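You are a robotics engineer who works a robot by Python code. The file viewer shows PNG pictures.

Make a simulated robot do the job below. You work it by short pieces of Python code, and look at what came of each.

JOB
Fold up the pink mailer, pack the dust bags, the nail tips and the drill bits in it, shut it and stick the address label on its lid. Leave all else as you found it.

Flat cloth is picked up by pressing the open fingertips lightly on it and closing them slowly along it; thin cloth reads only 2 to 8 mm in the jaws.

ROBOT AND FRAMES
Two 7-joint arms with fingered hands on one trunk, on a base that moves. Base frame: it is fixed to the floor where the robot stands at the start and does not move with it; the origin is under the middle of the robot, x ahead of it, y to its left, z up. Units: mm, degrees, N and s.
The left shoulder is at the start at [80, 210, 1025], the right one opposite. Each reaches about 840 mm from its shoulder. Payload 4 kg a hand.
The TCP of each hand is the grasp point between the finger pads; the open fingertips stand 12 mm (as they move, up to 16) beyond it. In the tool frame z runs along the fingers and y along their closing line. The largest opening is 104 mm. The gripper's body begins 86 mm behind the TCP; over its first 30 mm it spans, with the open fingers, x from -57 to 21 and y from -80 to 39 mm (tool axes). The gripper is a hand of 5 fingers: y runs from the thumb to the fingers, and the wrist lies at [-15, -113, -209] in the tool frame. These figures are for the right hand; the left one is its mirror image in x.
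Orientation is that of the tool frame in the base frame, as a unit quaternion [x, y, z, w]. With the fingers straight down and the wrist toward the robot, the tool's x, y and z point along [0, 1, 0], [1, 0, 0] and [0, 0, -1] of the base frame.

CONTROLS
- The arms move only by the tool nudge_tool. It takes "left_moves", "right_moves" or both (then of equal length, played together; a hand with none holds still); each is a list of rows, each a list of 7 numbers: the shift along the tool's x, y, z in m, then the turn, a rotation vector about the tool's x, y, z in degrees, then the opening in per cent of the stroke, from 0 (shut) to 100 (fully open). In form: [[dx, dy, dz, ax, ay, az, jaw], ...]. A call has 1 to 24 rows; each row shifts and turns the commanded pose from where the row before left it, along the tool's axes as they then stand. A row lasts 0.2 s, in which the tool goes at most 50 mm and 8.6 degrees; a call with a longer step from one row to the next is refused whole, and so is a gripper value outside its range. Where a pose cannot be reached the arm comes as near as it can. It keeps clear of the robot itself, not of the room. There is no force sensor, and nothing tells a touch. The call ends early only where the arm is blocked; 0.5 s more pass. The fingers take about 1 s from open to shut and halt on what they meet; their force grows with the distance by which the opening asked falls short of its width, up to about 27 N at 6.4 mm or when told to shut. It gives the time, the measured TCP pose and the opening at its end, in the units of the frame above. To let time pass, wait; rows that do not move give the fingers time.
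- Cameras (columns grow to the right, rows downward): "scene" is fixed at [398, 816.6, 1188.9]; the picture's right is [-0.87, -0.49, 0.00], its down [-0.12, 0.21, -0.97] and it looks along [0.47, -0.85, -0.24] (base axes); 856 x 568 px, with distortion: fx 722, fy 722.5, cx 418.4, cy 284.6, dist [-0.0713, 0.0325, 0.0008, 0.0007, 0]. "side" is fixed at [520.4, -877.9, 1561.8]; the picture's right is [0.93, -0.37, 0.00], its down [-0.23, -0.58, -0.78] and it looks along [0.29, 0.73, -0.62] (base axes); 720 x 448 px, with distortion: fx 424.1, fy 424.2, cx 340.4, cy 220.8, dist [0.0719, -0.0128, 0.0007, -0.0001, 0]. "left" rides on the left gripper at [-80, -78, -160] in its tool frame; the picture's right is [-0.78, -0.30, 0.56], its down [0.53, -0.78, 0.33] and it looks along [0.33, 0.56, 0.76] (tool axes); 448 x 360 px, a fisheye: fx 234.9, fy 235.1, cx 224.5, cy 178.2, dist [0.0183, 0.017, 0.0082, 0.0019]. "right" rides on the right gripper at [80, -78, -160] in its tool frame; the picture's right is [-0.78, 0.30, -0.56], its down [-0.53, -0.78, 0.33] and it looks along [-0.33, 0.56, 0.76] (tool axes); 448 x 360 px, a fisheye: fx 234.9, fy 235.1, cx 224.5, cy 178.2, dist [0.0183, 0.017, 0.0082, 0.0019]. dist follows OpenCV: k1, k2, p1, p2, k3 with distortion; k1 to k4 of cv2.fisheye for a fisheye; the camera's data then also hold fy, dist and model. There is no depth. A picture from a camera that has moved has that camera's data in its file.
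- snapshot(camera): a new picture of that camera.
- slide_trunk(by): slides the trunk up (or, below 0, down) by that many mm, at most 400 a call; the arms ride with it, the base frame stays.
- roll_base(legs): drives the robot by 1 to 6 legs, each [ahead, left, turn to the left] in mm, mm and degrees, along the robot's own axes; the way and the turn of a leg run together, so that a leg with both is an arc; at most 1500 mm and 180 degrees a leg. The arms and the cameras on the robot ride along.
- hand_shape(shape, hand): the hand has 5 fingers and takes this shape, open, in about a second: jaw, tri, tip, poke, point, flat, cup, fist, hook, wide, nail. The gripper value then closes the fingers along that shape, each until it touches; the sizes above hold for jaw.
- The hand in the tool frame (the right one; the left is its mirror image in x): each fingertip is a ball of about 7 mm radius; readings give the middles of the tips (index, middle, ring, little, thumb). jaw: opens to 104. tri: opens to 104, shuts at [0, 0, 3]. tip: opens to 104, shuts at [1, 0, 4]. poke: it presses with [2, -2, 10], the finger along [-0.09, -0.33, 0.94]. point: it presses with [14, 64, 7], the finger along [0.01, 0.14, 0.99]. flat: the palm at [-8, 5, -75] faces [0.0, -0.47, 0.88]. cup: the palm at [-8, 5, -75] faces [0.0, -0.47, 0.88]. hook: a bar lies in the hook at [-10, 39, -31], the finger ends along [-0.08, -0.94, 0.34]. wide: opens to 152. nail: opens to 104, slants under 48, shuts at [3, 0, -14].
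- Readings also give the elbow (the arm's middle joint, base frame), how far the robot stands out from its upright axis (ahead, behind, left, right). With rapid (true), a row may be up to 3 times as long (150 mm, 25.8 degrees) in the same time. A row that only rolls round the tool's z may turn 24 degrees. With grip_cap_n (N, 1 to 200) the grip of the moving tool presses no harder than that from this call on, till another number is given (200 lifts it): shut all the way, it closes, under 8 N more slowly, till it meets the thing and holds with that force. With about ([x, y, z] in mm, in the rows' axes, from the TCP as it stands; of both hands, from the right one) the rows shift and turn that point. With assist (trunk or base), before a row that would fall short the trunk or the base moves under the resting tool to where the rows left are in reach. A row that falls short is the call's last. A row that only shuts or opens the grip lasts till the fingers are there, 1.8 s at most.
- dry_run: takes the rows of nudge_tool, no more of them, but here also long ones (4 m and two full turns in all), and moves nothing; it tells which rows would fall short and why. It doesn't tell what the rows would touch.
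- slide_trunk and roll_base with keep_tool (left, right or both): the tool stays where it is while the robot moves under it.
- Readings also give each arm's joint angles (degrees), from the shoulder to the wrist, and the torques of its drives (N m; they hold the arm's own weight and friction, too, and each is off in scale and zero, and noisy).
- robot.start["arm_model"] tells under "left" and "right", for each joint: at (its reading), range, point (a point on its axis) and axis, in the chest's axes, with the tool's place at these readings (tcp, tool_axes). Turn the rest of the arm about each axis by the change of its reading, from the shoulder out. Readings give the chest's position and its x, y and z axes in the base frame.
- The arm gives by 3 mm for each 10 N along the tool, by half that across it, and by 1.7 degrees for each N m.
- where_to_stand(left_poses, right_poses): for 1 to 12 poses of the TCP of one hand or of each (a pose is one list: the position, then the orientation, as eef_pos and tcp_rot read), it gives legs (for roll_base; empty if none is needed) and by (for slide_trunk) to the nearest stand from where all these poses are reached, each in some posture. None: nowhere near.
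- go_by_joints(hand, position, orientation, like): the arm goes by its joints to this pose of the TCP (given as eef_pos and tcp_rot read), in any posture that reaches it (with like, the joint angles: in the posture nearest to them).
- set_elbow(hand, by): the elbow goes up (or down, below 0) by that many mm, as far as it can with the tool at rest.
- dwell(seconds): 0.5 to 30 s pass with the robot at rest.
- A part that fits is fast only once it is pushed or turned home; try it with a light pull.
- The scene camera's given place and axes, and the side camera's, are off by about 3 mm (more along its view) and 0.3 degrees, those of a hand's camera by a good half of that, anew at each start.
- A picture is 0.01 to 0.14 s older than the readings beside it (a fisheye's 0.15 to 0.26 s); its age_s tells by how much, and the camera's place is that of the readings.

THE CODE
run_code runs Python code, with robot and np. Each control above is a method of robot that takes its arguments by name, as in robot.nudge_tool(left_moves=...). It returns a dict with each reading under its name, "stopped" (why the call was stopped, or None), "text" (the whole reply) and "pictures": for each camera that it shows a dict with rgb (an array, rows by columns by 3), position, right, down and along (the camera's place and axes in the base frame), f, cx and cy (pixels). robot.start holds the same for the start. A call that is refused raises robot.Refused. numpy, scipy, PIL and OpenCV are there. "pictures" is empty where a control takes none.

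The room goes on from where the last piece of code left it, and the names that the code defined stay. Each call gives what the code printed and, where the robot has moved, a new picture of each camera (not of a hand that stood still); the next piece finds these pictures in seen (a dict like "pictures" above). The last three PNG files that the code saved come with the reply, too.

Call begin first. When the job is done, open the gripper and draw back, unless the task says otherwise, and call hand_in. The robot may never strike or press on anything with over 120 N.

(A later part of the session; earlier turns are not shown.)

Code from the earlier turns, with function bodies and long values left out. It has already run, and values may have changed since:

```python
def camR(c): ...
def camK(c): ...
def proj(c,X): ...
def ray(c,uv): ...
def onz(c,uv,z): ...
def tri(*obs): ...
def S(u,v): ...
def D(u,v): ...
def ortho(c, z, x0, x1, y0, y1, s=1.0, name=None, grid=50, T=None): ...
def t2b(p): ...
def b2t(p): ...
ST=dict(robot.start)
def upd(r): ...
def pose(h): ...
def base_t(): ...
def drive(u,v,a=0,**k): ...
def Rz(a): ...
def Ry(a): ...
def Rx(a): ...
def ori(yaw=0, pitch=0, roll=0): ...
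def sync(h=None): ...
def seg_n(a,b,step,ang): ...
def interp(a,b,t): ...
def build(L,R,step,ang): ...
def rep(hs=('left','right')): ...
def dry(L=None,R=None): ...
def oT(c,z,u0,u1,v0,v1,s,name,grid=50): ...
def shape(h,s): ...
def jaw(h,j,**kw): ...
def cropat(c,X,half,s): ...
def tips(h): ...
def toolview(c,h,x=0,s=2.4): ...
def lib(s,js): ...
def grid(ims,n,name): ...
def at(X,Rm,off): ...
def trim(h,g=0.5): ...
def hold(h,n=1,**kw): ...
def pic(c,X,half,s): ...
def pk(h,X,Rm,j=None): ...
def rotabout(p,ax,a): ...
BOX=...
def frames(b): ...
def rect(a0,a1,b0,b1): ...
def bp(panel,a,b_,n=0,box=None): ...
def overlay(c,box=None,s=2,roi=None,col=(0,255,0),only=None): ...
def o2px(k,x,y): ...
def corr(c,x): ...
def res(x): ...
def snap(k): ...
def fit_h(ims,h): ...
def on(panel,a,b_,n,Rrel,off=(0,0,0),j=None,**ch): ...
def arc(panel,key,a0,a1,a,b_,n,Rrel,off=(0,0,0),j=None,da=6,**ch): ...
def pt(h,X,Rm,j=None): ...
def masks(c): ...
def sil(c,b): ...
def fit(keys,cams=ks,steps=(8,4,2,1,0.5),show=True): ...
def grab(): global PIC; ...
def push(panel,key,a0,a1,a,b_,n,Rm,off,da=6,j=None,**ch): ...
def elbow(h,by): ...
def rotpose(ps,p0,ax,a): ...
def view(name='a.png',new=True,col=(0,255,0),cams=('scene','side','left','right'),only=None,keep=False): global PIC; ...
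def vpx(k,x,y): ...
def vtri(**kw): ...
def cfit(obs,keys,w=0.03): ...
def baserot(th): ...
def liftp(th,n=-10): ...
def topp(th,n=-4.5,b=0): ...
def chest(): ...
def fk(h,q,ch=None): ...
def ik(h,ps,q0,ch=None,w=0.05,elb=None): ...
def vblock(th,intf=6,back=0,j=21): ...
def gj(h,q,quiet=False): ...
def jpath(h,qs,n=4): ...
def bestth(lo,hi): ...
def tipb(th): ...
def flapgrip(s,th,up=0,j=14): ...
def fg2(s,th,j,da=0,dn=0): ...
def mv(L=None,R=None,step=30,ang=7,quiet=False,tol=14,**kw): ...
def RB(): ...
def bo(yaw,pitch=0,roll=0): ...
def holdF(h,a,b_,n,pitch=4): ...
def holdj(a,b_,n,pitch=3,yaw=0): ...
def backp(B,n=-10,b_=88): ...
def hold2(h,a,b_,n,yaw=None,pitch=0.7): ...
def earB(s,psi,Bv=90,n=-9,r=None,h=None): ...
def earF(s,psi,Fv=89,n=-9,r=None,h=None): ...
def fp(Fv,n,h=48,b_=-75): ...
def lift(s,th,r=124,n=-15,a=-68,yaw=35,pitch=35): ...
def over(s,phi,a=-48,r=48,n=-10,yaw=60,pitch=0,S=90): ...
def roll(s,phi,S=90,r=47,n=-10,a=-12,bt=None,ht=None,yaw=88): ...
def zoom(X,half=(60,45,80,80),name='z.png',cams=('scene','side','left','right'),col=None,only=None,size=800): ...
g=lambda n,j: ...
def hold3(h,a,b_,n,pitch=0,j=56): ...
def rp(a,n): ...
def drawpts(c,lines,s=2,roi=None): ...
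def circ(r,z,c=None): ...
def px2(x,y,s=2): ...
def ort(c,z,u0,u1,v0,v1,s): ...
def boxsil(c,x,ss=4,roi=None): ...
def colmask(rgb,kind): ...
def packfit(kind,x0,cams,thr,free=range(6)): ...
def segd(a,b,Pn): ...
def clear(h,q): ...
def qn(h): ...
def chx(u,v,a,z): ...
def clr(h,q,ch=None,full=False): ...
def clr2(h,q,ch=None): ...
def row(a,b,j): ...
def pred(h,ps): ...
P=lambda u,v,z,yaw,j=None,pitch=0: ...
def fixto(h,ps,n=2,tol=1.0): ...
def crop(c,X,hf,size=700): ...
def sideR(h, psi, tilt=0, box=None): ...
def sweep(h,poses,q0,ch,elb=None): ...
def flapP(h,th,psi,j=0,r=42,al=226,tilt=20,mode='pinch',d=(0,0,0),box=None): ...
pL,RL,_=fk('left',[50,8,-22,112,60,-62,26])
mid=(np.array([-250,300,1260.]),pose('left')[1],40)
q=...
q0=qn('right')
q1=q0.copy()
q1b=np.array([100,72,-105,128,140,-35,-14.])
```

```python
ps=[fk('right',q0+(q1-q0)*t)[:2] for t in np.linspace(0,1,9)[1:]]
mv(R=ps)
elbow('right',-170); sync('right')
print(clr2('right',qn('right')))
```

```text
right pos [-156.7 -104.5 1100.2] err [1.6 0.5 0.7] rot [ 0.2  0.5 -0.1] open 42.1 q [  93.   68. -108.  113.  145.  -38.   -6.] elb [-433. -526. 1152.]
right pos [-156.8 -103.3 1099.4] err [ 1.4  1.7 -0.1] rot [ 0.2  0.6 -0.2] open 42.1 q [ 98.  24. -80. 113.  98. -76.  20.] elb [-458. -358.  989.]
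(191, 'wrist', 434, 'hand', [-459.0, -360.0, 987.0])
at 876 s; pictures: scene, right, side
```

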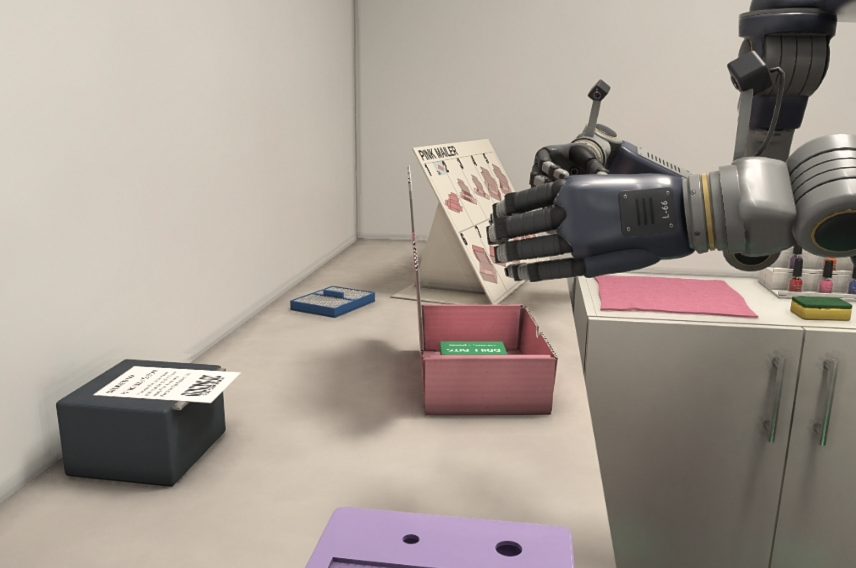

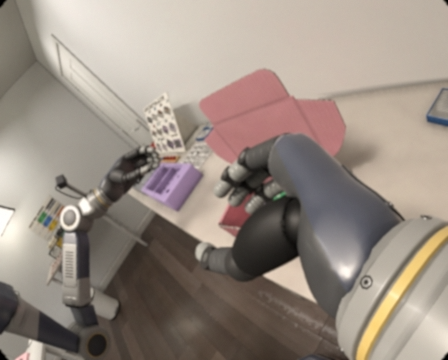

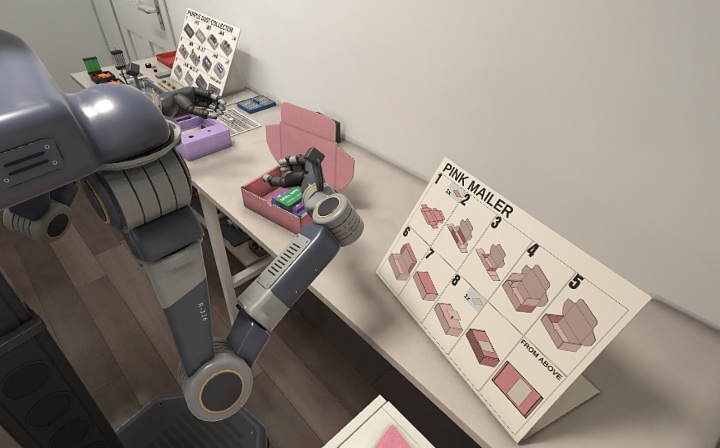

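```python
def both(f,**k): return dict(L=f('left'),R=f('right'))
mv(**both(lambda h:[flapP(h,0,28,45,d=(-110,65,30)),flapP(h,0,20,45,d=(-18,45,5))]))
print(clr2('right',qn('right')))
def foldpath(h,thmax=122):
    P1=[flapP(h,th,psi) for th,psi in((15,20),(30,31),(45,42),(60,51),(72,57),(82,60))]
    P2=[flapP(h,th,psi,25,mode='push') for th,psi in((88,59),(100,56),(thmax,52))]
    return P1,P2
dry(**both(lambda h:sum(foldpath(h),[])))
view('a.png',only=['F','B','base','LID','LL','LR','TU'])
```

```text
left pos [  -7.3  239.6 1022.8] err [-0.7  2.3 -1.5] rot [ 0.2 -0.   0.3] open 46.0 q [ 63.  28. -59.  88.  74. -43.  27.] elb [-493.  304.  996.]
right pos [  59.4 -135.8 1022.7] err [ 0.5 -1.8 -1.6] rot [-0.3 -0.3  0.2] open 46.3 q [ 63.  30. -59.  88.  76. -44.  26.] elb [-374. -364.  999.]
(46, 'hand', 260, 'hand', [-374.0, -364.0, 999.0])
every row is in reach
left fingertips at the last pose, as now bent (base frame): [[732.0, 144.0, 1026.0], [726.0, 146.0, 1010.0], [717.0, 147.0, 996.0], [701.0, 152.0, 986.0], [721.0, 84.0, 1020.0]]
right fingertips at the last pose, as now bent (base frame): [[824.0, -16.0, 1027.0], [823.0, -22.0, 1011.0], [820.0, -30.0, 997.0], [816.0, -46.0, 987.0], [767.0, 4.0, 1021.0]]
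at 879 s; pictures: scene, right, left, side, a.png
```

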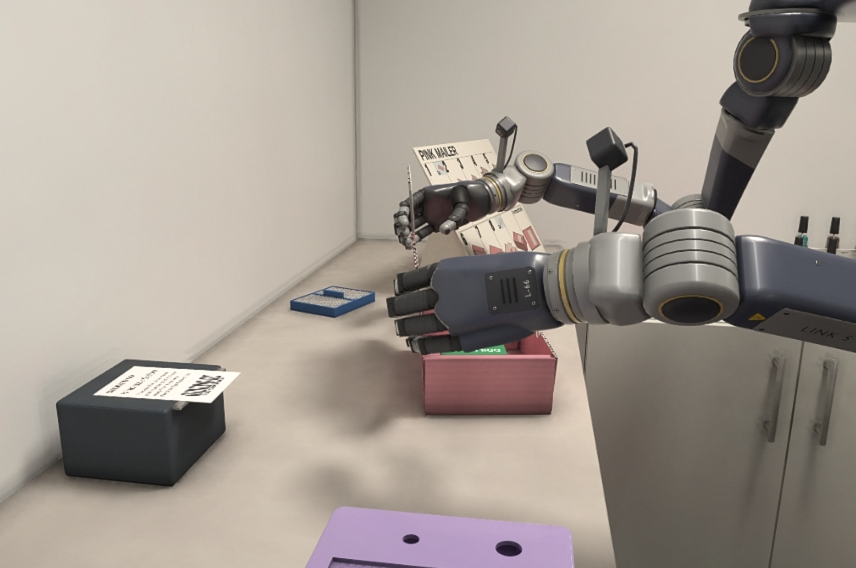

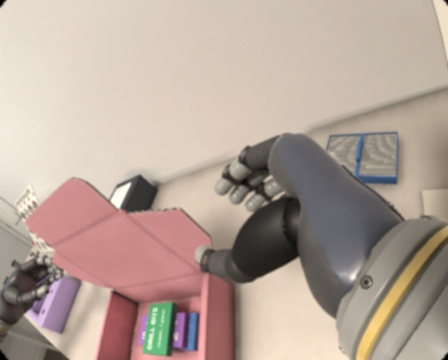

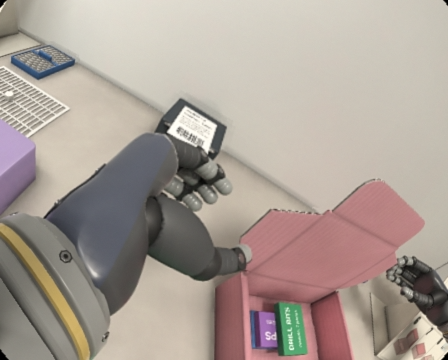

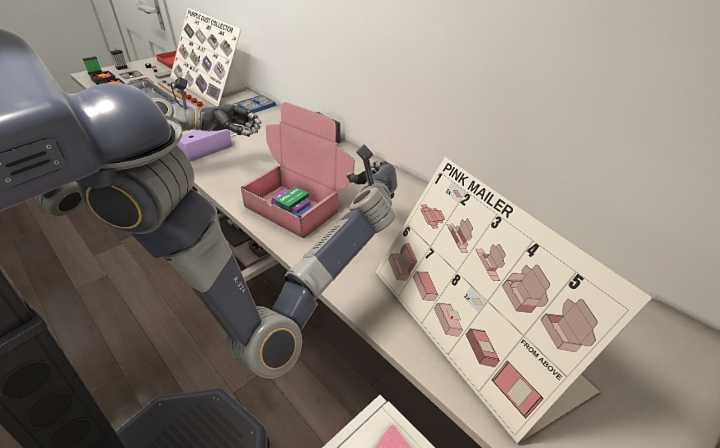

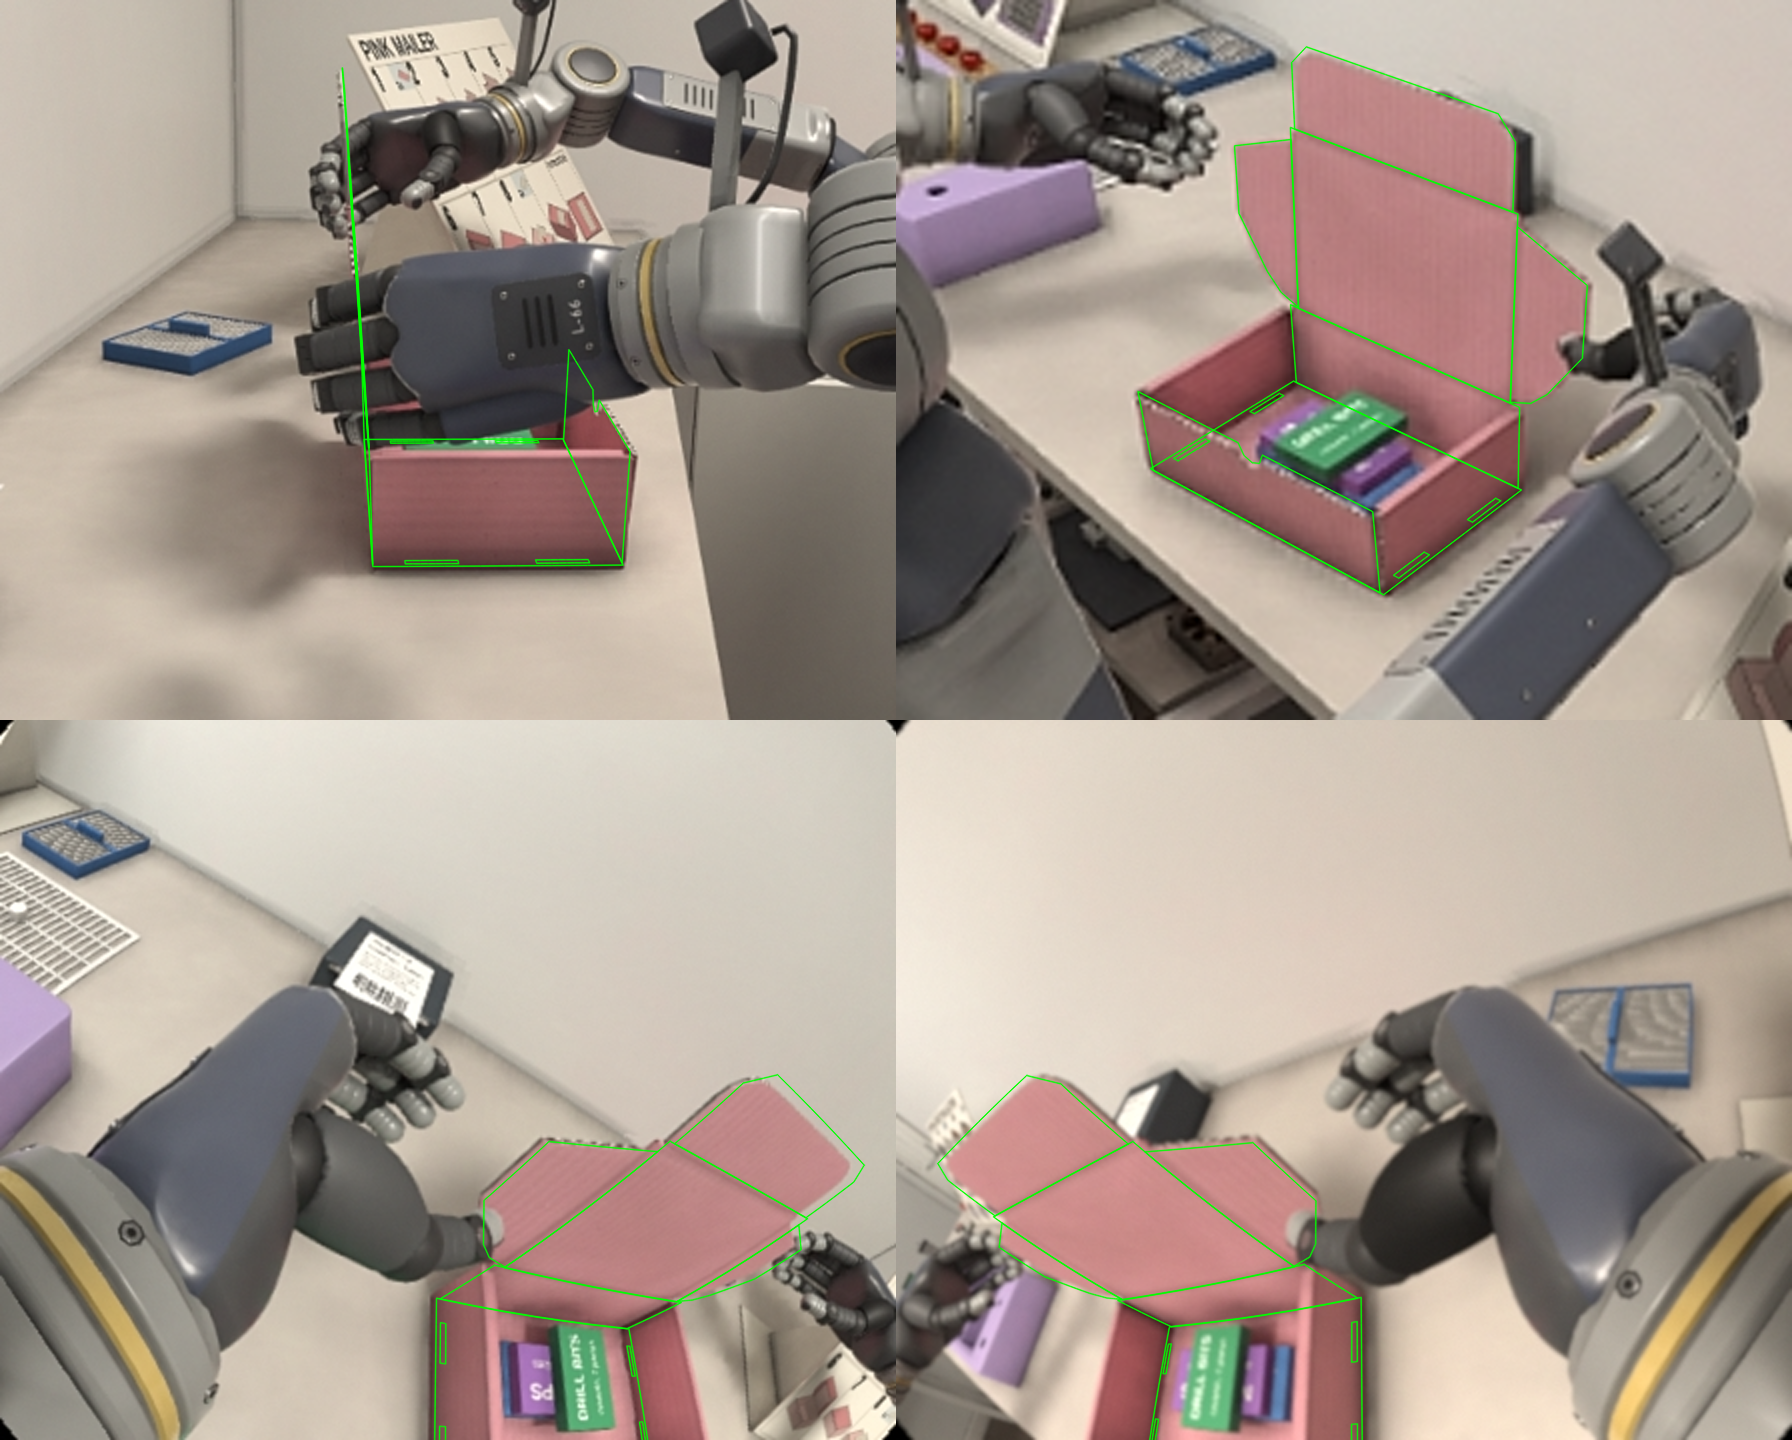

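```python
BOX['v']=41.5
sync()
mv(**both(lambda h:[flapP(h,0,18,45,d=(-5,25,0)),flapP(h,6,18,40)]),step=15)
mv(**both(lambda h:[flapP(h,8,18,15)]),step=5)
mv(**both(lambda h:[(None,None,0)]),grip_cap_n=12)
print(ST['left_fingertips'],ST['right_fingertips'])
BOX.update(LL=10,LR=10)
view('a.png',only=['F','B','base','LID','LL','LR','TU'])
```

```text
left pos [  17.6  194.2 1019.4] err [ 2.8 -1.6 -0.2] rot [-0.1 -0.1  0.1] open 41.7 q [ 56.  30. -60.  86.  72. -38.  31.] elb [-473.  310. 1000.]
right pos [  63.8  -87.1 1022.5] err [-0.7 -0.5  2.9] rot [ 0.2  0.  -0.5] open 42.5 q [ 57.  31. -61.  87.  72. -38.  32.] elb [-359. -363.  999.]
left pos [  14.6  194.4 1019.3] err [ 1.3 -1.  -0.4] rot [-0.1 -0.1  0.1] open 21.5 q [ 56.  30. -60.  87.  72. -38.  32.] elb [-473.  306.  999.]
right pos [  61.7  -86.7 1022.5] err [-1.4  0.1  2.8] rot [ 0.3 -0.1 -0.5] open 24.9 q [ 57.  31. -61.  87.  71. -38.  32.] elb [-359. -363. 1002.]
left pos [  14.7  194.  1019.3] err [ 1.3 -1.4 -0.4] rot [-0.2 -0.   0. ] open 0.1 q [ 56.  30. -60.  87.  72. -38.  31.] elb [-474.  307.  998.]
right pos [  63.   -85.4 1022.5] err [-0.1  1.5  2.8] rot [ 0.2 -0.1 -0.5] open 0.5 q [ 57.  31. -61.  87.  72. -38.  32.] elb [-357. -362. 1002.]
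[[-6.6, 6.0, 4.7], [10.1, 4.9, 4.3], [28.4, 8.1, 0.3], [42.2, 2.0, -12.5], [0.8, -8.5, 3.3]] [[6.1, 5.5, 4.3], [-11.0, 5.2, 3.6], [-28.0, 11.3, -1.0], [-42.6, 3.3, -11.8], [0.5, -7.7, 2.3]]
at 884 s; pictures: scene, right, left, side, a.png
```

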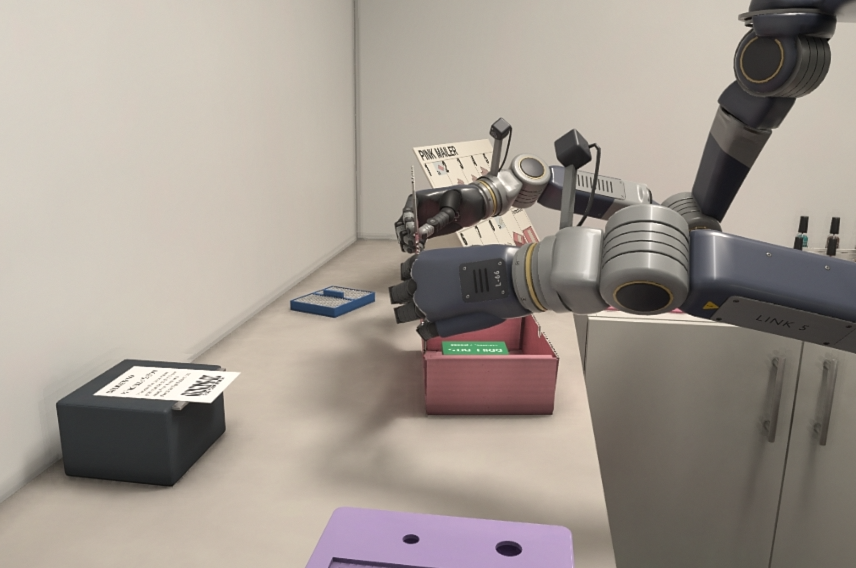

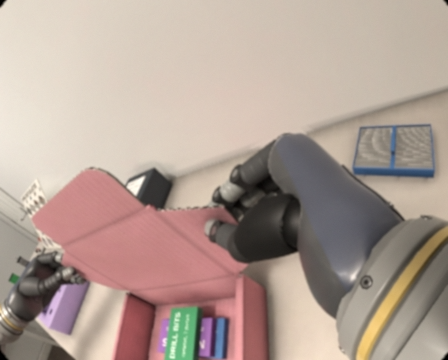

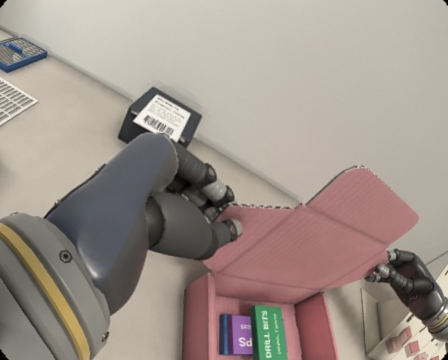

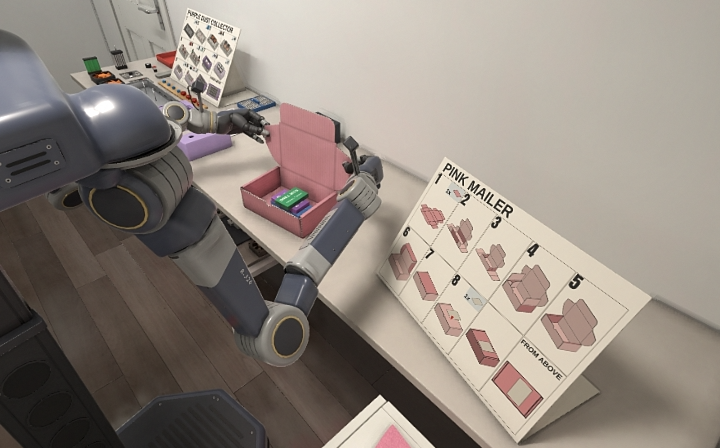

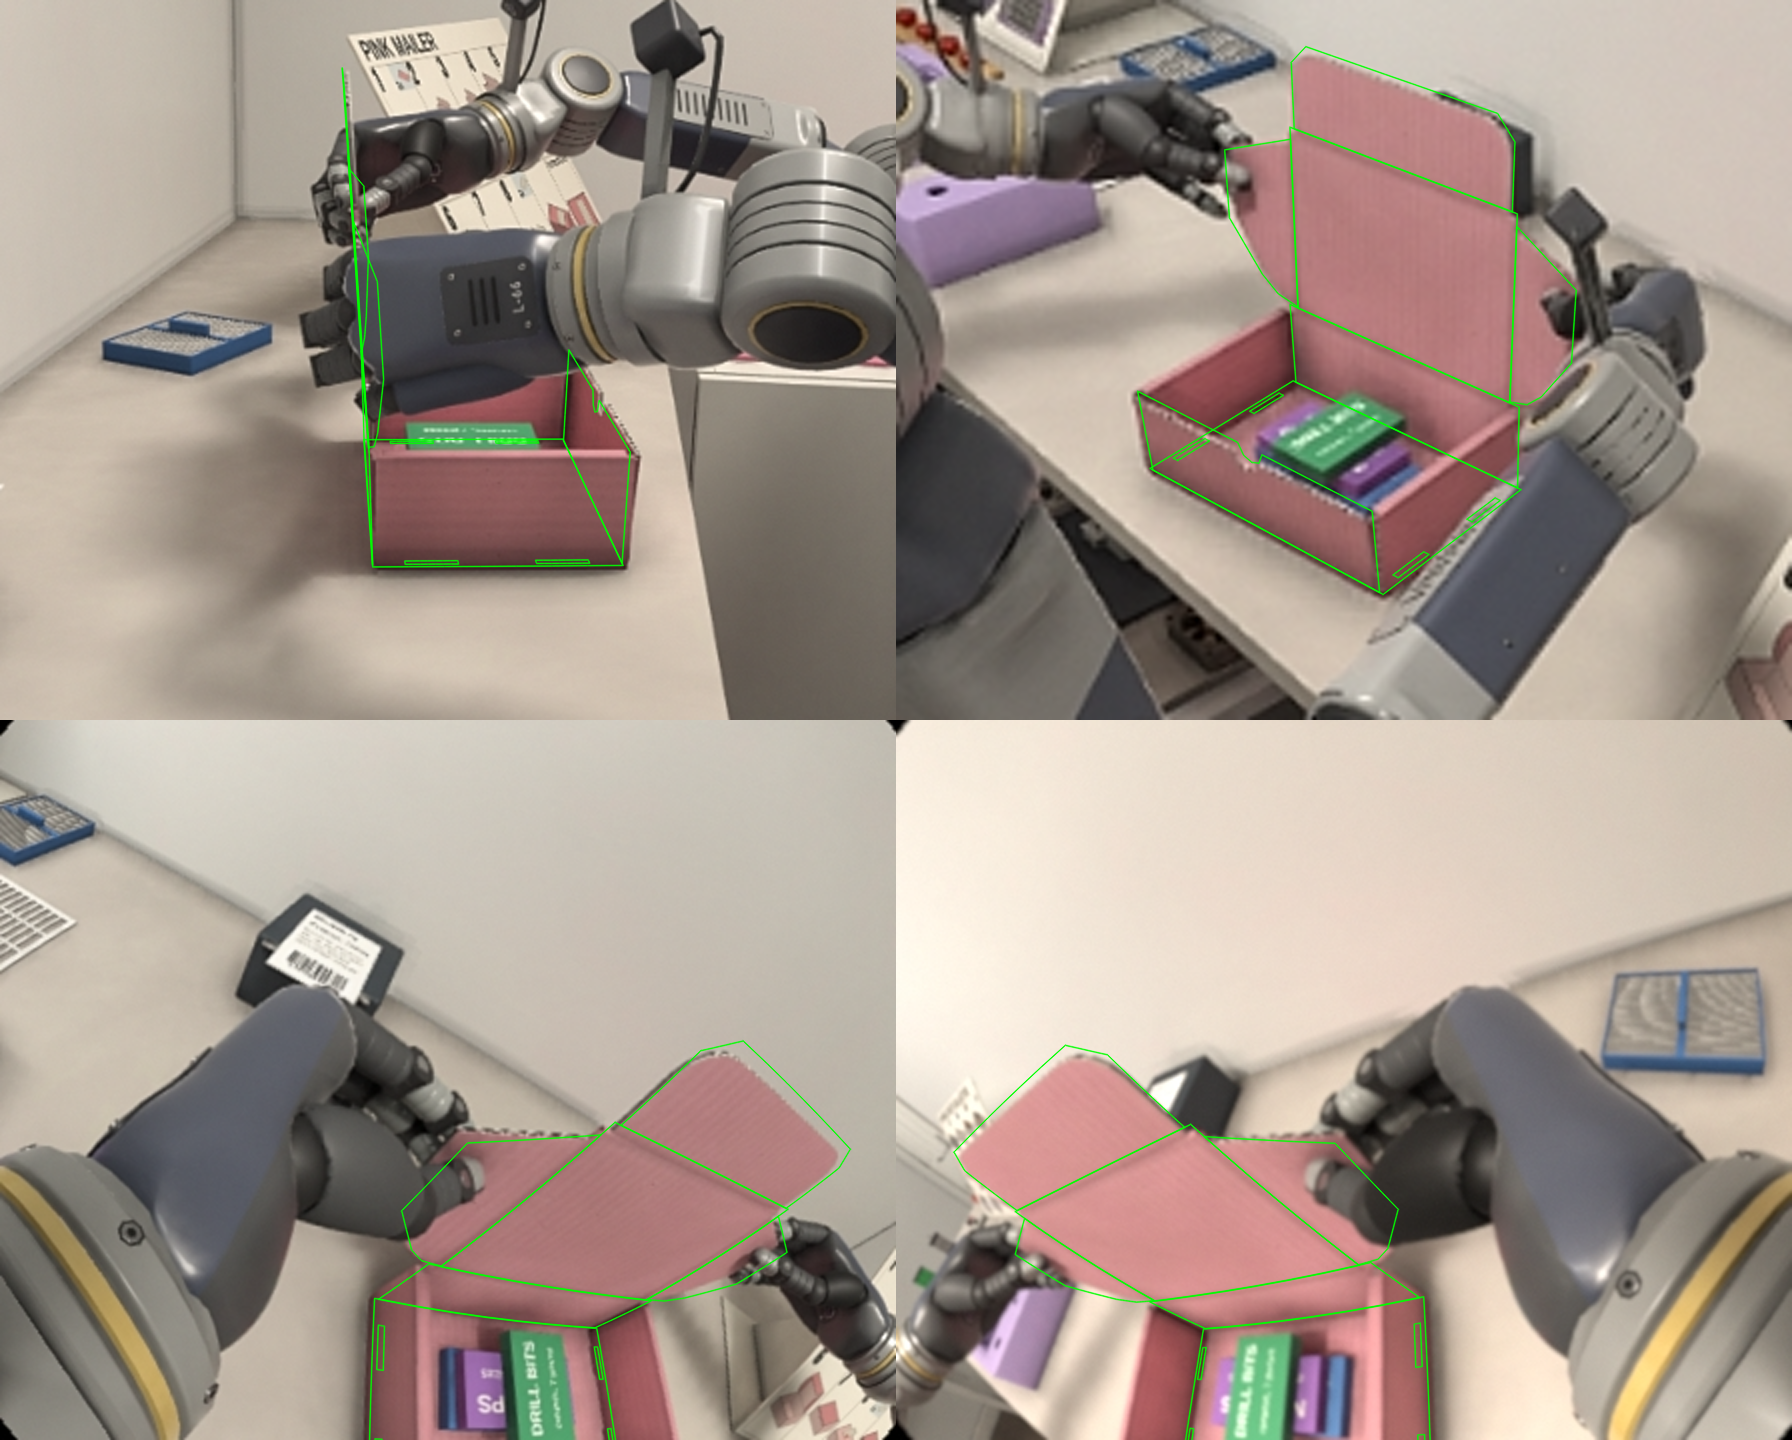

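```python
mv(**both(lambda h:[flapP(h,th,psi) for th,psi in((14,28),(22,36),(33,42),(45,48))]),step=5,ang=3)
print(ST['left_fingertips'],ST['right_fingertips'])
BOX.update(LL=45,LR=45)
view('a.png',only=['F','B','base','LID','LL','LR','TU'])
```

```text
left pos [ -10.2  180.8 1023.2] err [-0.1  1.6  1.8] rot [-0.1 -0.2  0.3] open 0.1 q [ 42.   5. -51. 106.  -7. -35.  88.] elb [-518.  189.  963.]
right pos [  35.9  -80.  1022.7] err [ 0.3 -0.4  1.3] rot [-0.2 -0.2 -0.5] open 0.7 q [ 42.   5. -50. 106.  -7. -35.  89.] elb [-444. -265.  965.]
[[-6.6, 6.0, 4.7], [10.1, 4.9, 4.3], [27.7, 6.1, -1.2], [42.2, 2.0, -12.5], [-0.1, -6.7, 2.5]] [[6.1, 5.5, 4.3], [-10.7, 7.4, 5.3], [-28.0, 11.3, -1.0], [-42.6, 3.3, -11.8], [0.6, -6.6, 1.8]]
at 887 s; pictures: scene, right, left, side, a.png
```

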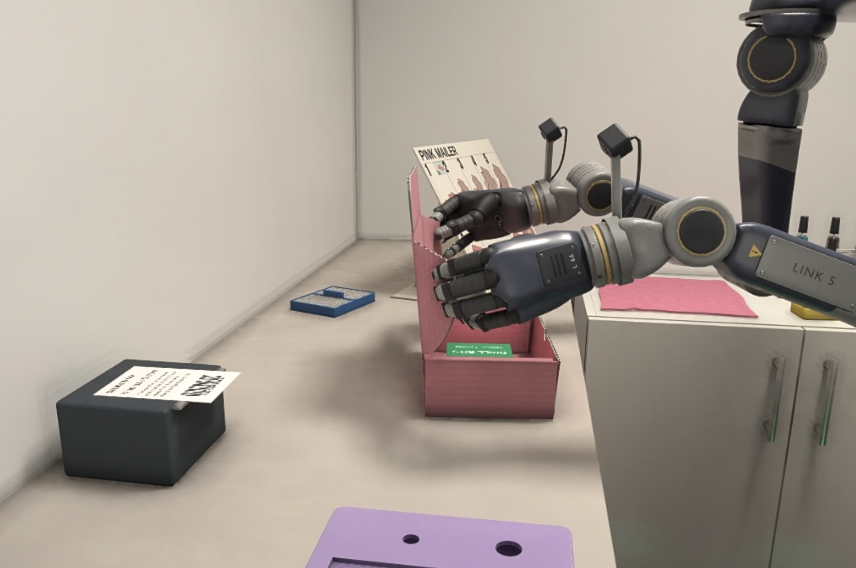

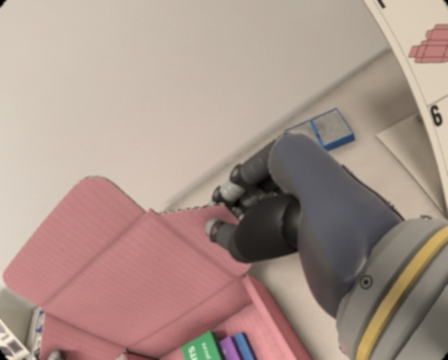

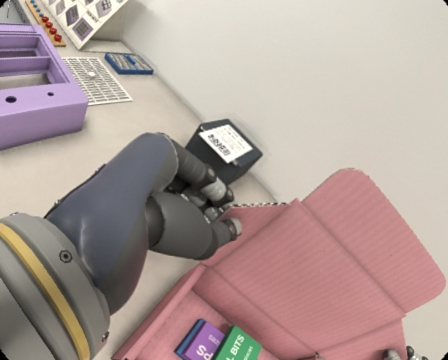

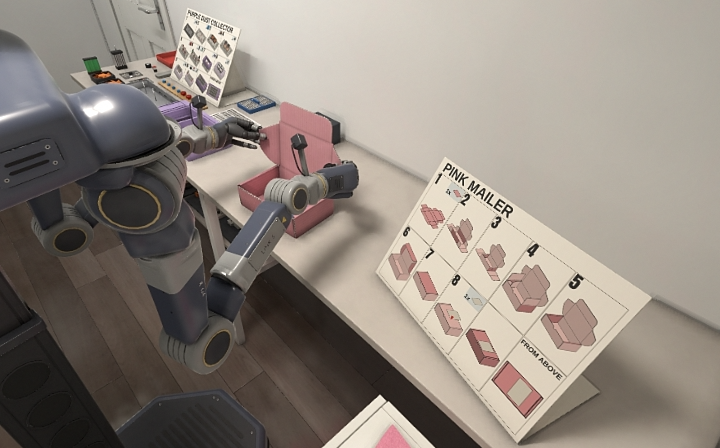

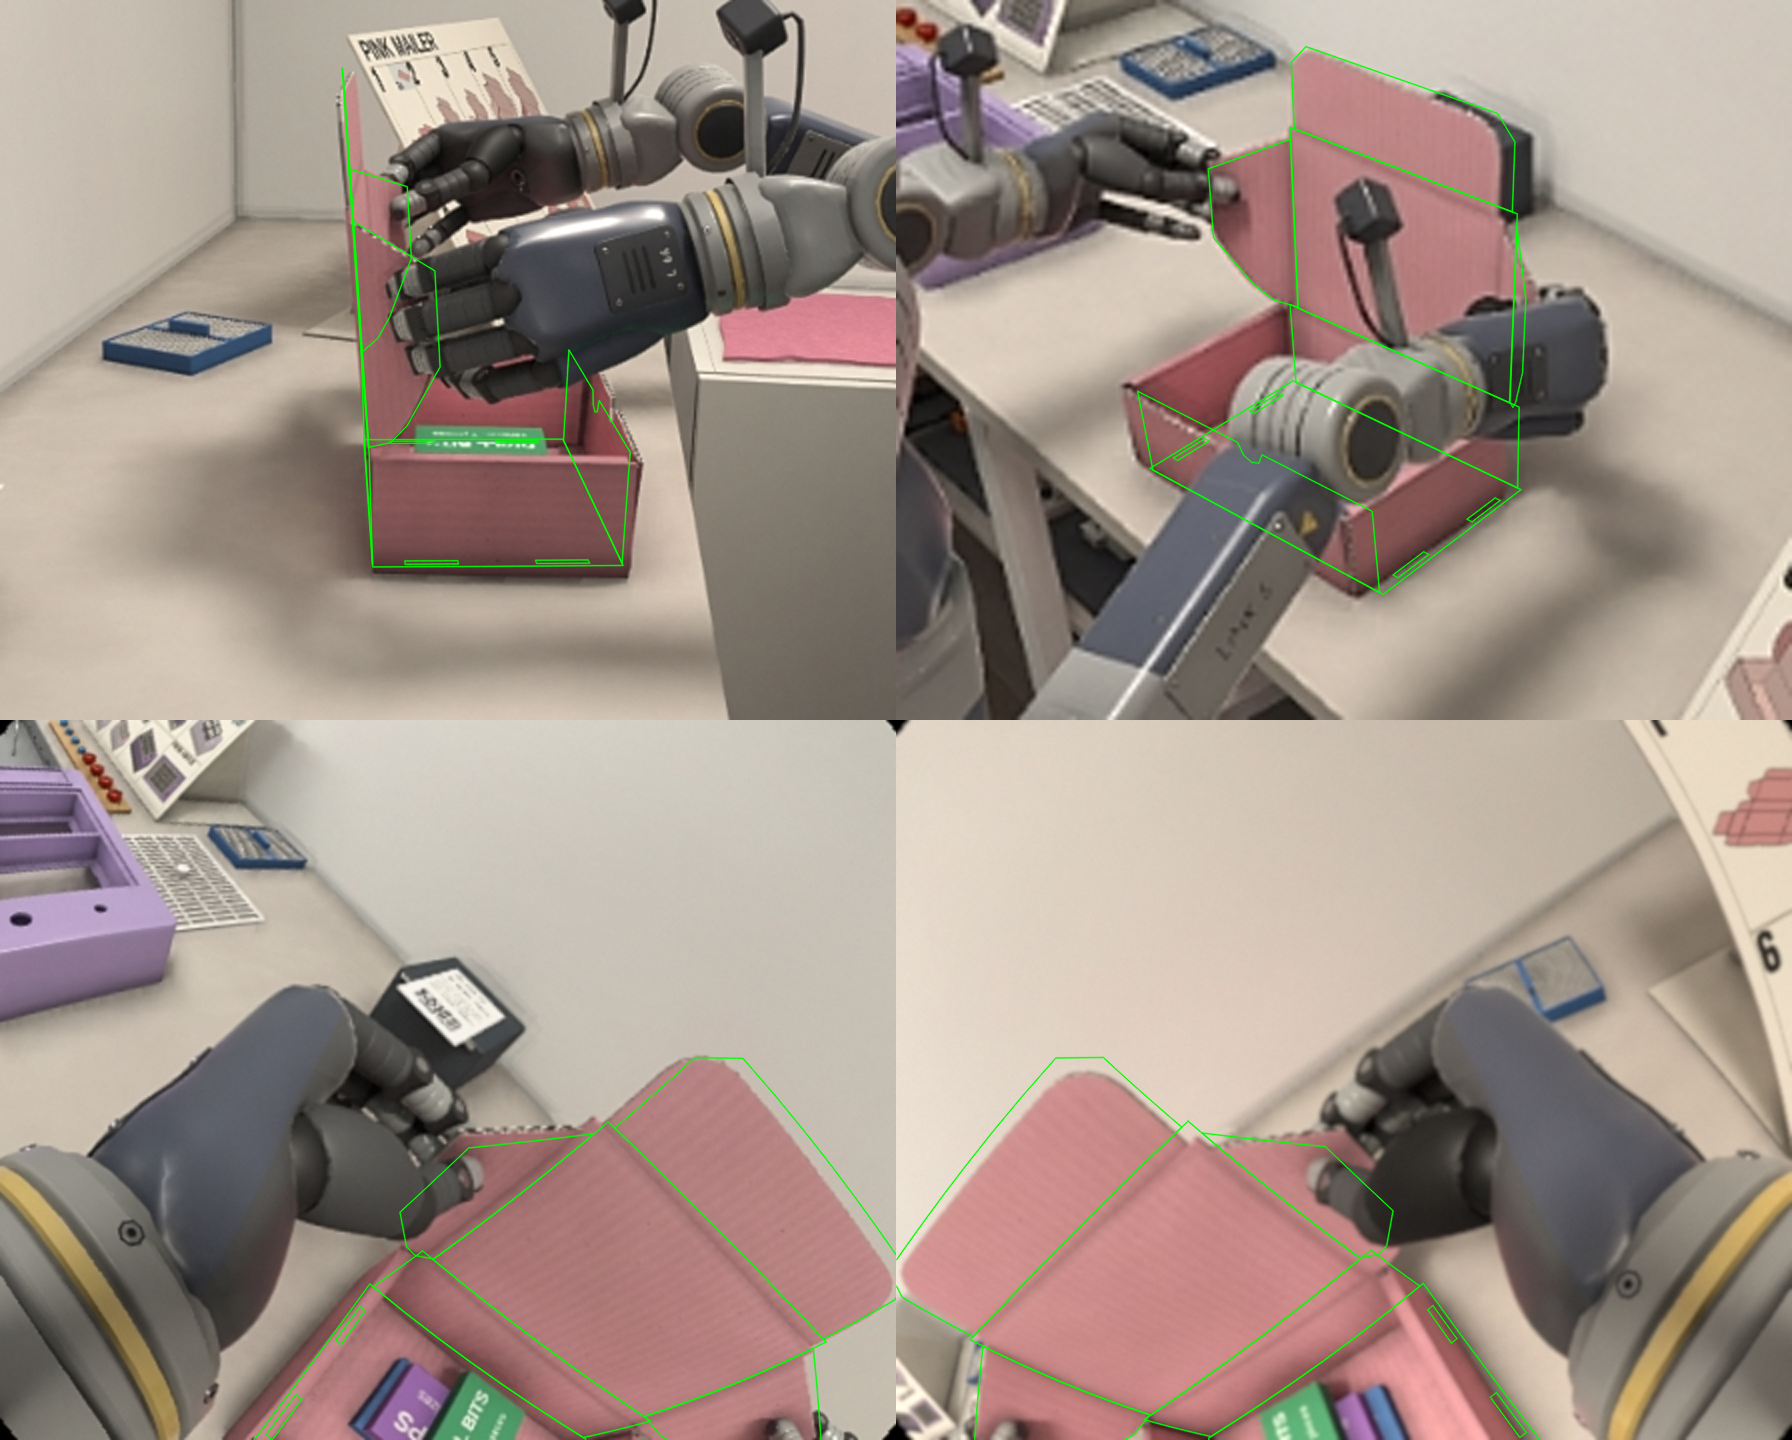

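```python
mv(L=[flapP('left',th,psi) for th,psi in((57,50),(70,54),(82,57))],R=[flapP('right',th,psi) for th,psi in((57,58),(70,63),(82,65))],step=5,ang=3)
print(ST['left_fingertips'],ST['right_fingertips'])
BOX.update(LL=82,LR=82)
view('a.png',only=['F','B','base','LID','LL','LR','TU'])
```

```text
left pos [ -18.7  156.  1023.1] err [0.  2.6 0.8] rot [ 0.  -0.1  0.4] open 0.1 q [ 33.   4. -54. 107. -37. -44. 117.] elb [-522.  186.  962.]
right pos [  18.8  -60.6 1026.2] err [ 0.6 -2.6  3.9] rot [-0.  -0.  -0.5] open 2.2 q [ 25.   8. -54. 105. -49. -57. 131.] elb [-422. -266.  968.]
[[-6.6, 6.0, 4.7], [11.9, 4.3, 3.2], [27.7, 7.2, -0.4], [42.2, 2.0, -12.5], [-0.9, -8.0, 2.7]] [[6.1, 5.5, 4.3], [-10.7, 4.6, 3.1], [-28.0, 11.3, -1.0], [-42.6, 3.3, -11.8], [1.2, -7.8, 2.5]]
at 889 s; pictures: scene, right, left, side, a.png
```

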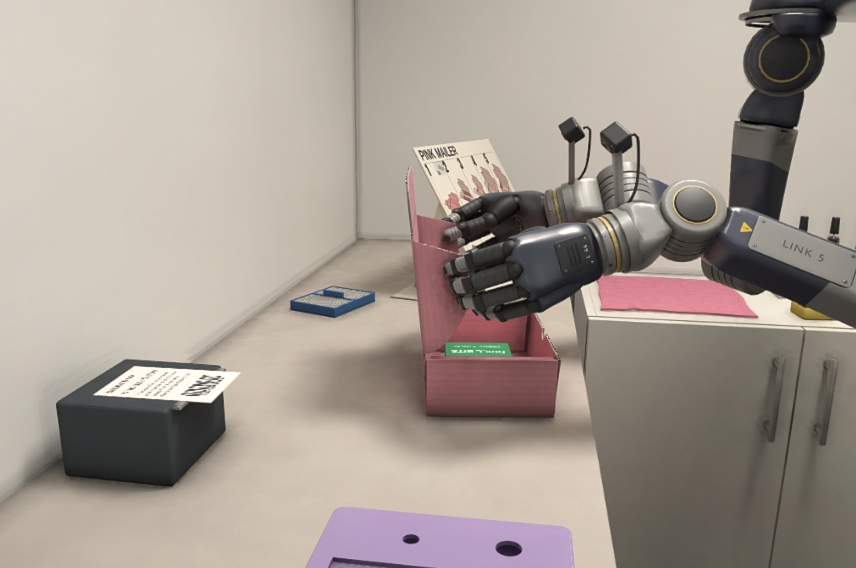

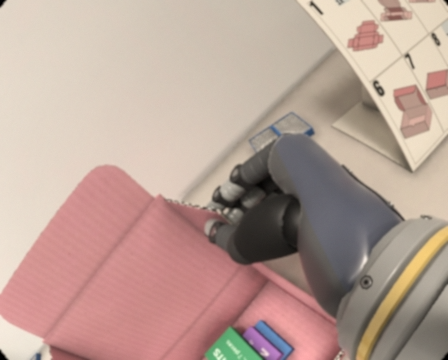

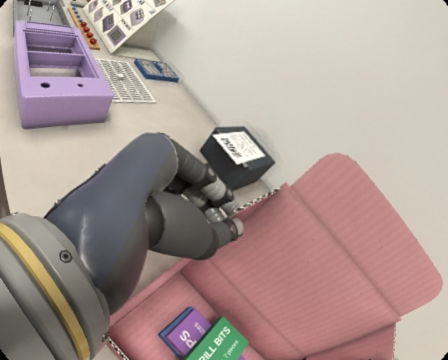

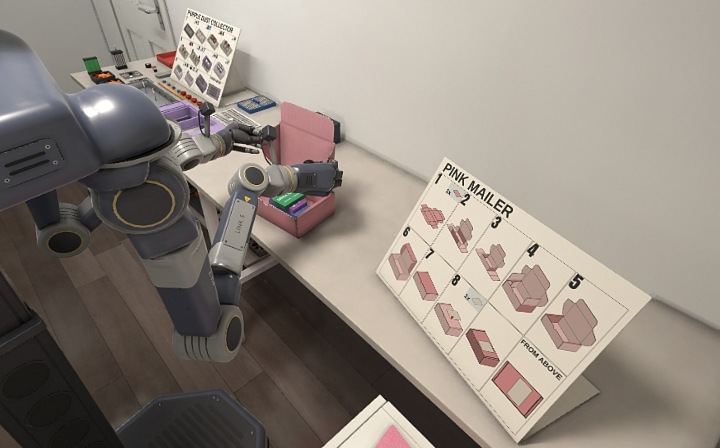

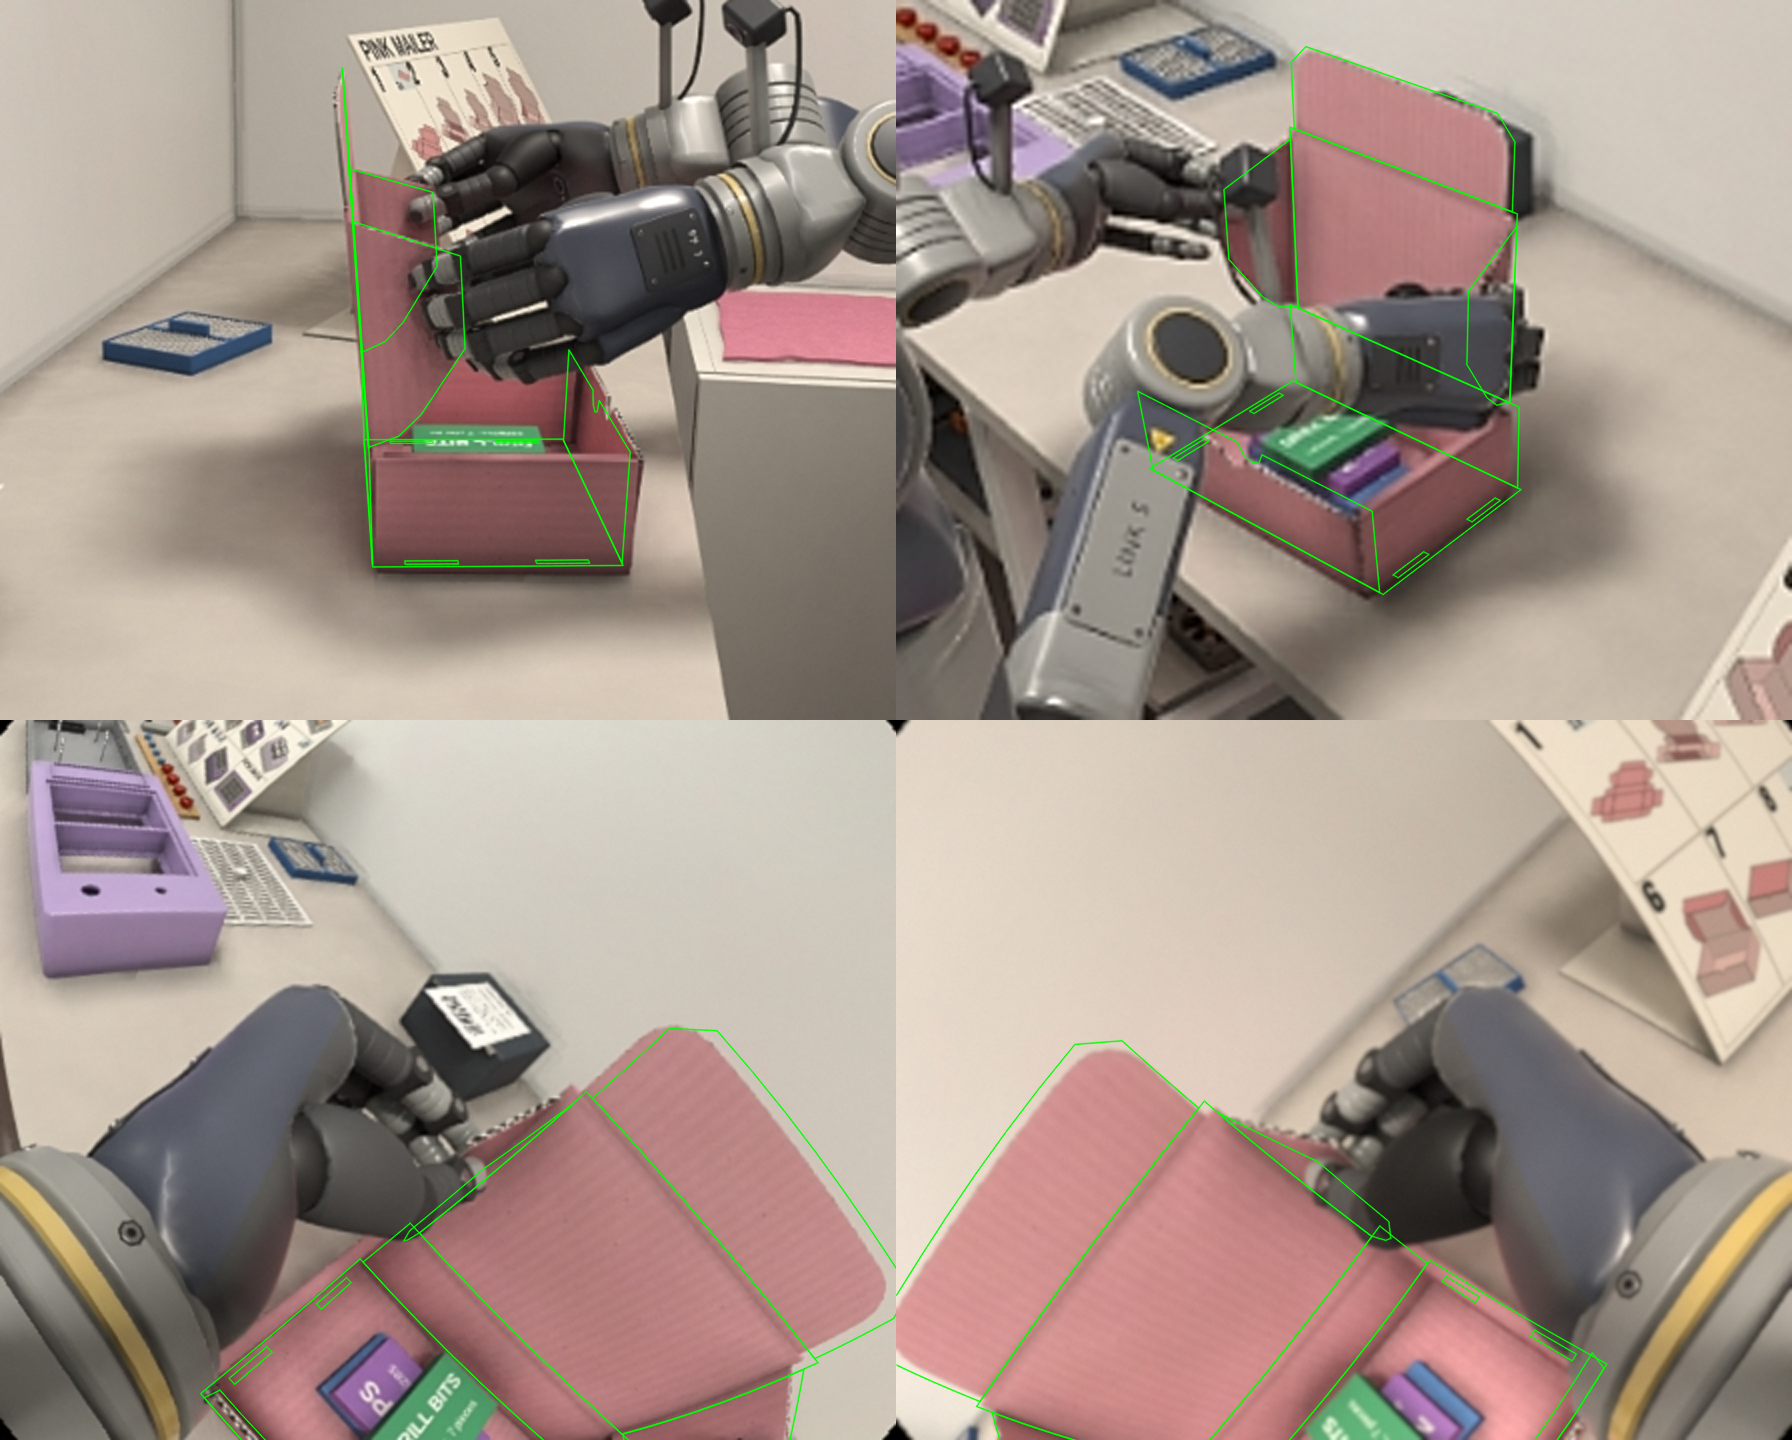

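```python
B0=dict(BOX)
obs=[('left','LID',272.5,98,572,1086),('right','LID',272.5,-98,1207,1112),('right','LID',272.5,98,978,1410),('left','LID',272.5,-98,803,1350),
     ('scene','base',70.3,109,373,573),('scene','base',-70.3,109,629,573),('side','base',-70.3,-109,1364,597),('side','LID',272.5,-98,1513,216)]
cfit(obs,['u','v','yaw','LID'])
view('a.png',new=False,only=['F','B','base','LID','LL','LR','TU'])
for h in('left','right'):
    M=frames(BOX)['LID']; T=tips(h); print(h,((T-M[:3,3])@M[:3,:3]).round(1))
```

```text
{'u': -39.4, 'v': 48.6, 'yaw': 9.0, 'LID': -4.2} res [4.5 5.5 3.2 5.4 1.6 0.7 1.2 1.6]
left [[230.9 104.5  37.1]
 [213.3 107.1  42.6]
 [199.1 114.2  47.1]
 [187.9 118.3  62.6]
 [225.1  94.6  47.1]]
right [[ 233.9 -119.2   34.9]
 [ 217.9 -121.4   39.8]
 [ 202.5 -131.6   44.1]
 [ 190.7 -131.    60. ]
 [ 229.  -108.7   43.2]]
at 889 s; pictures: a.png
```

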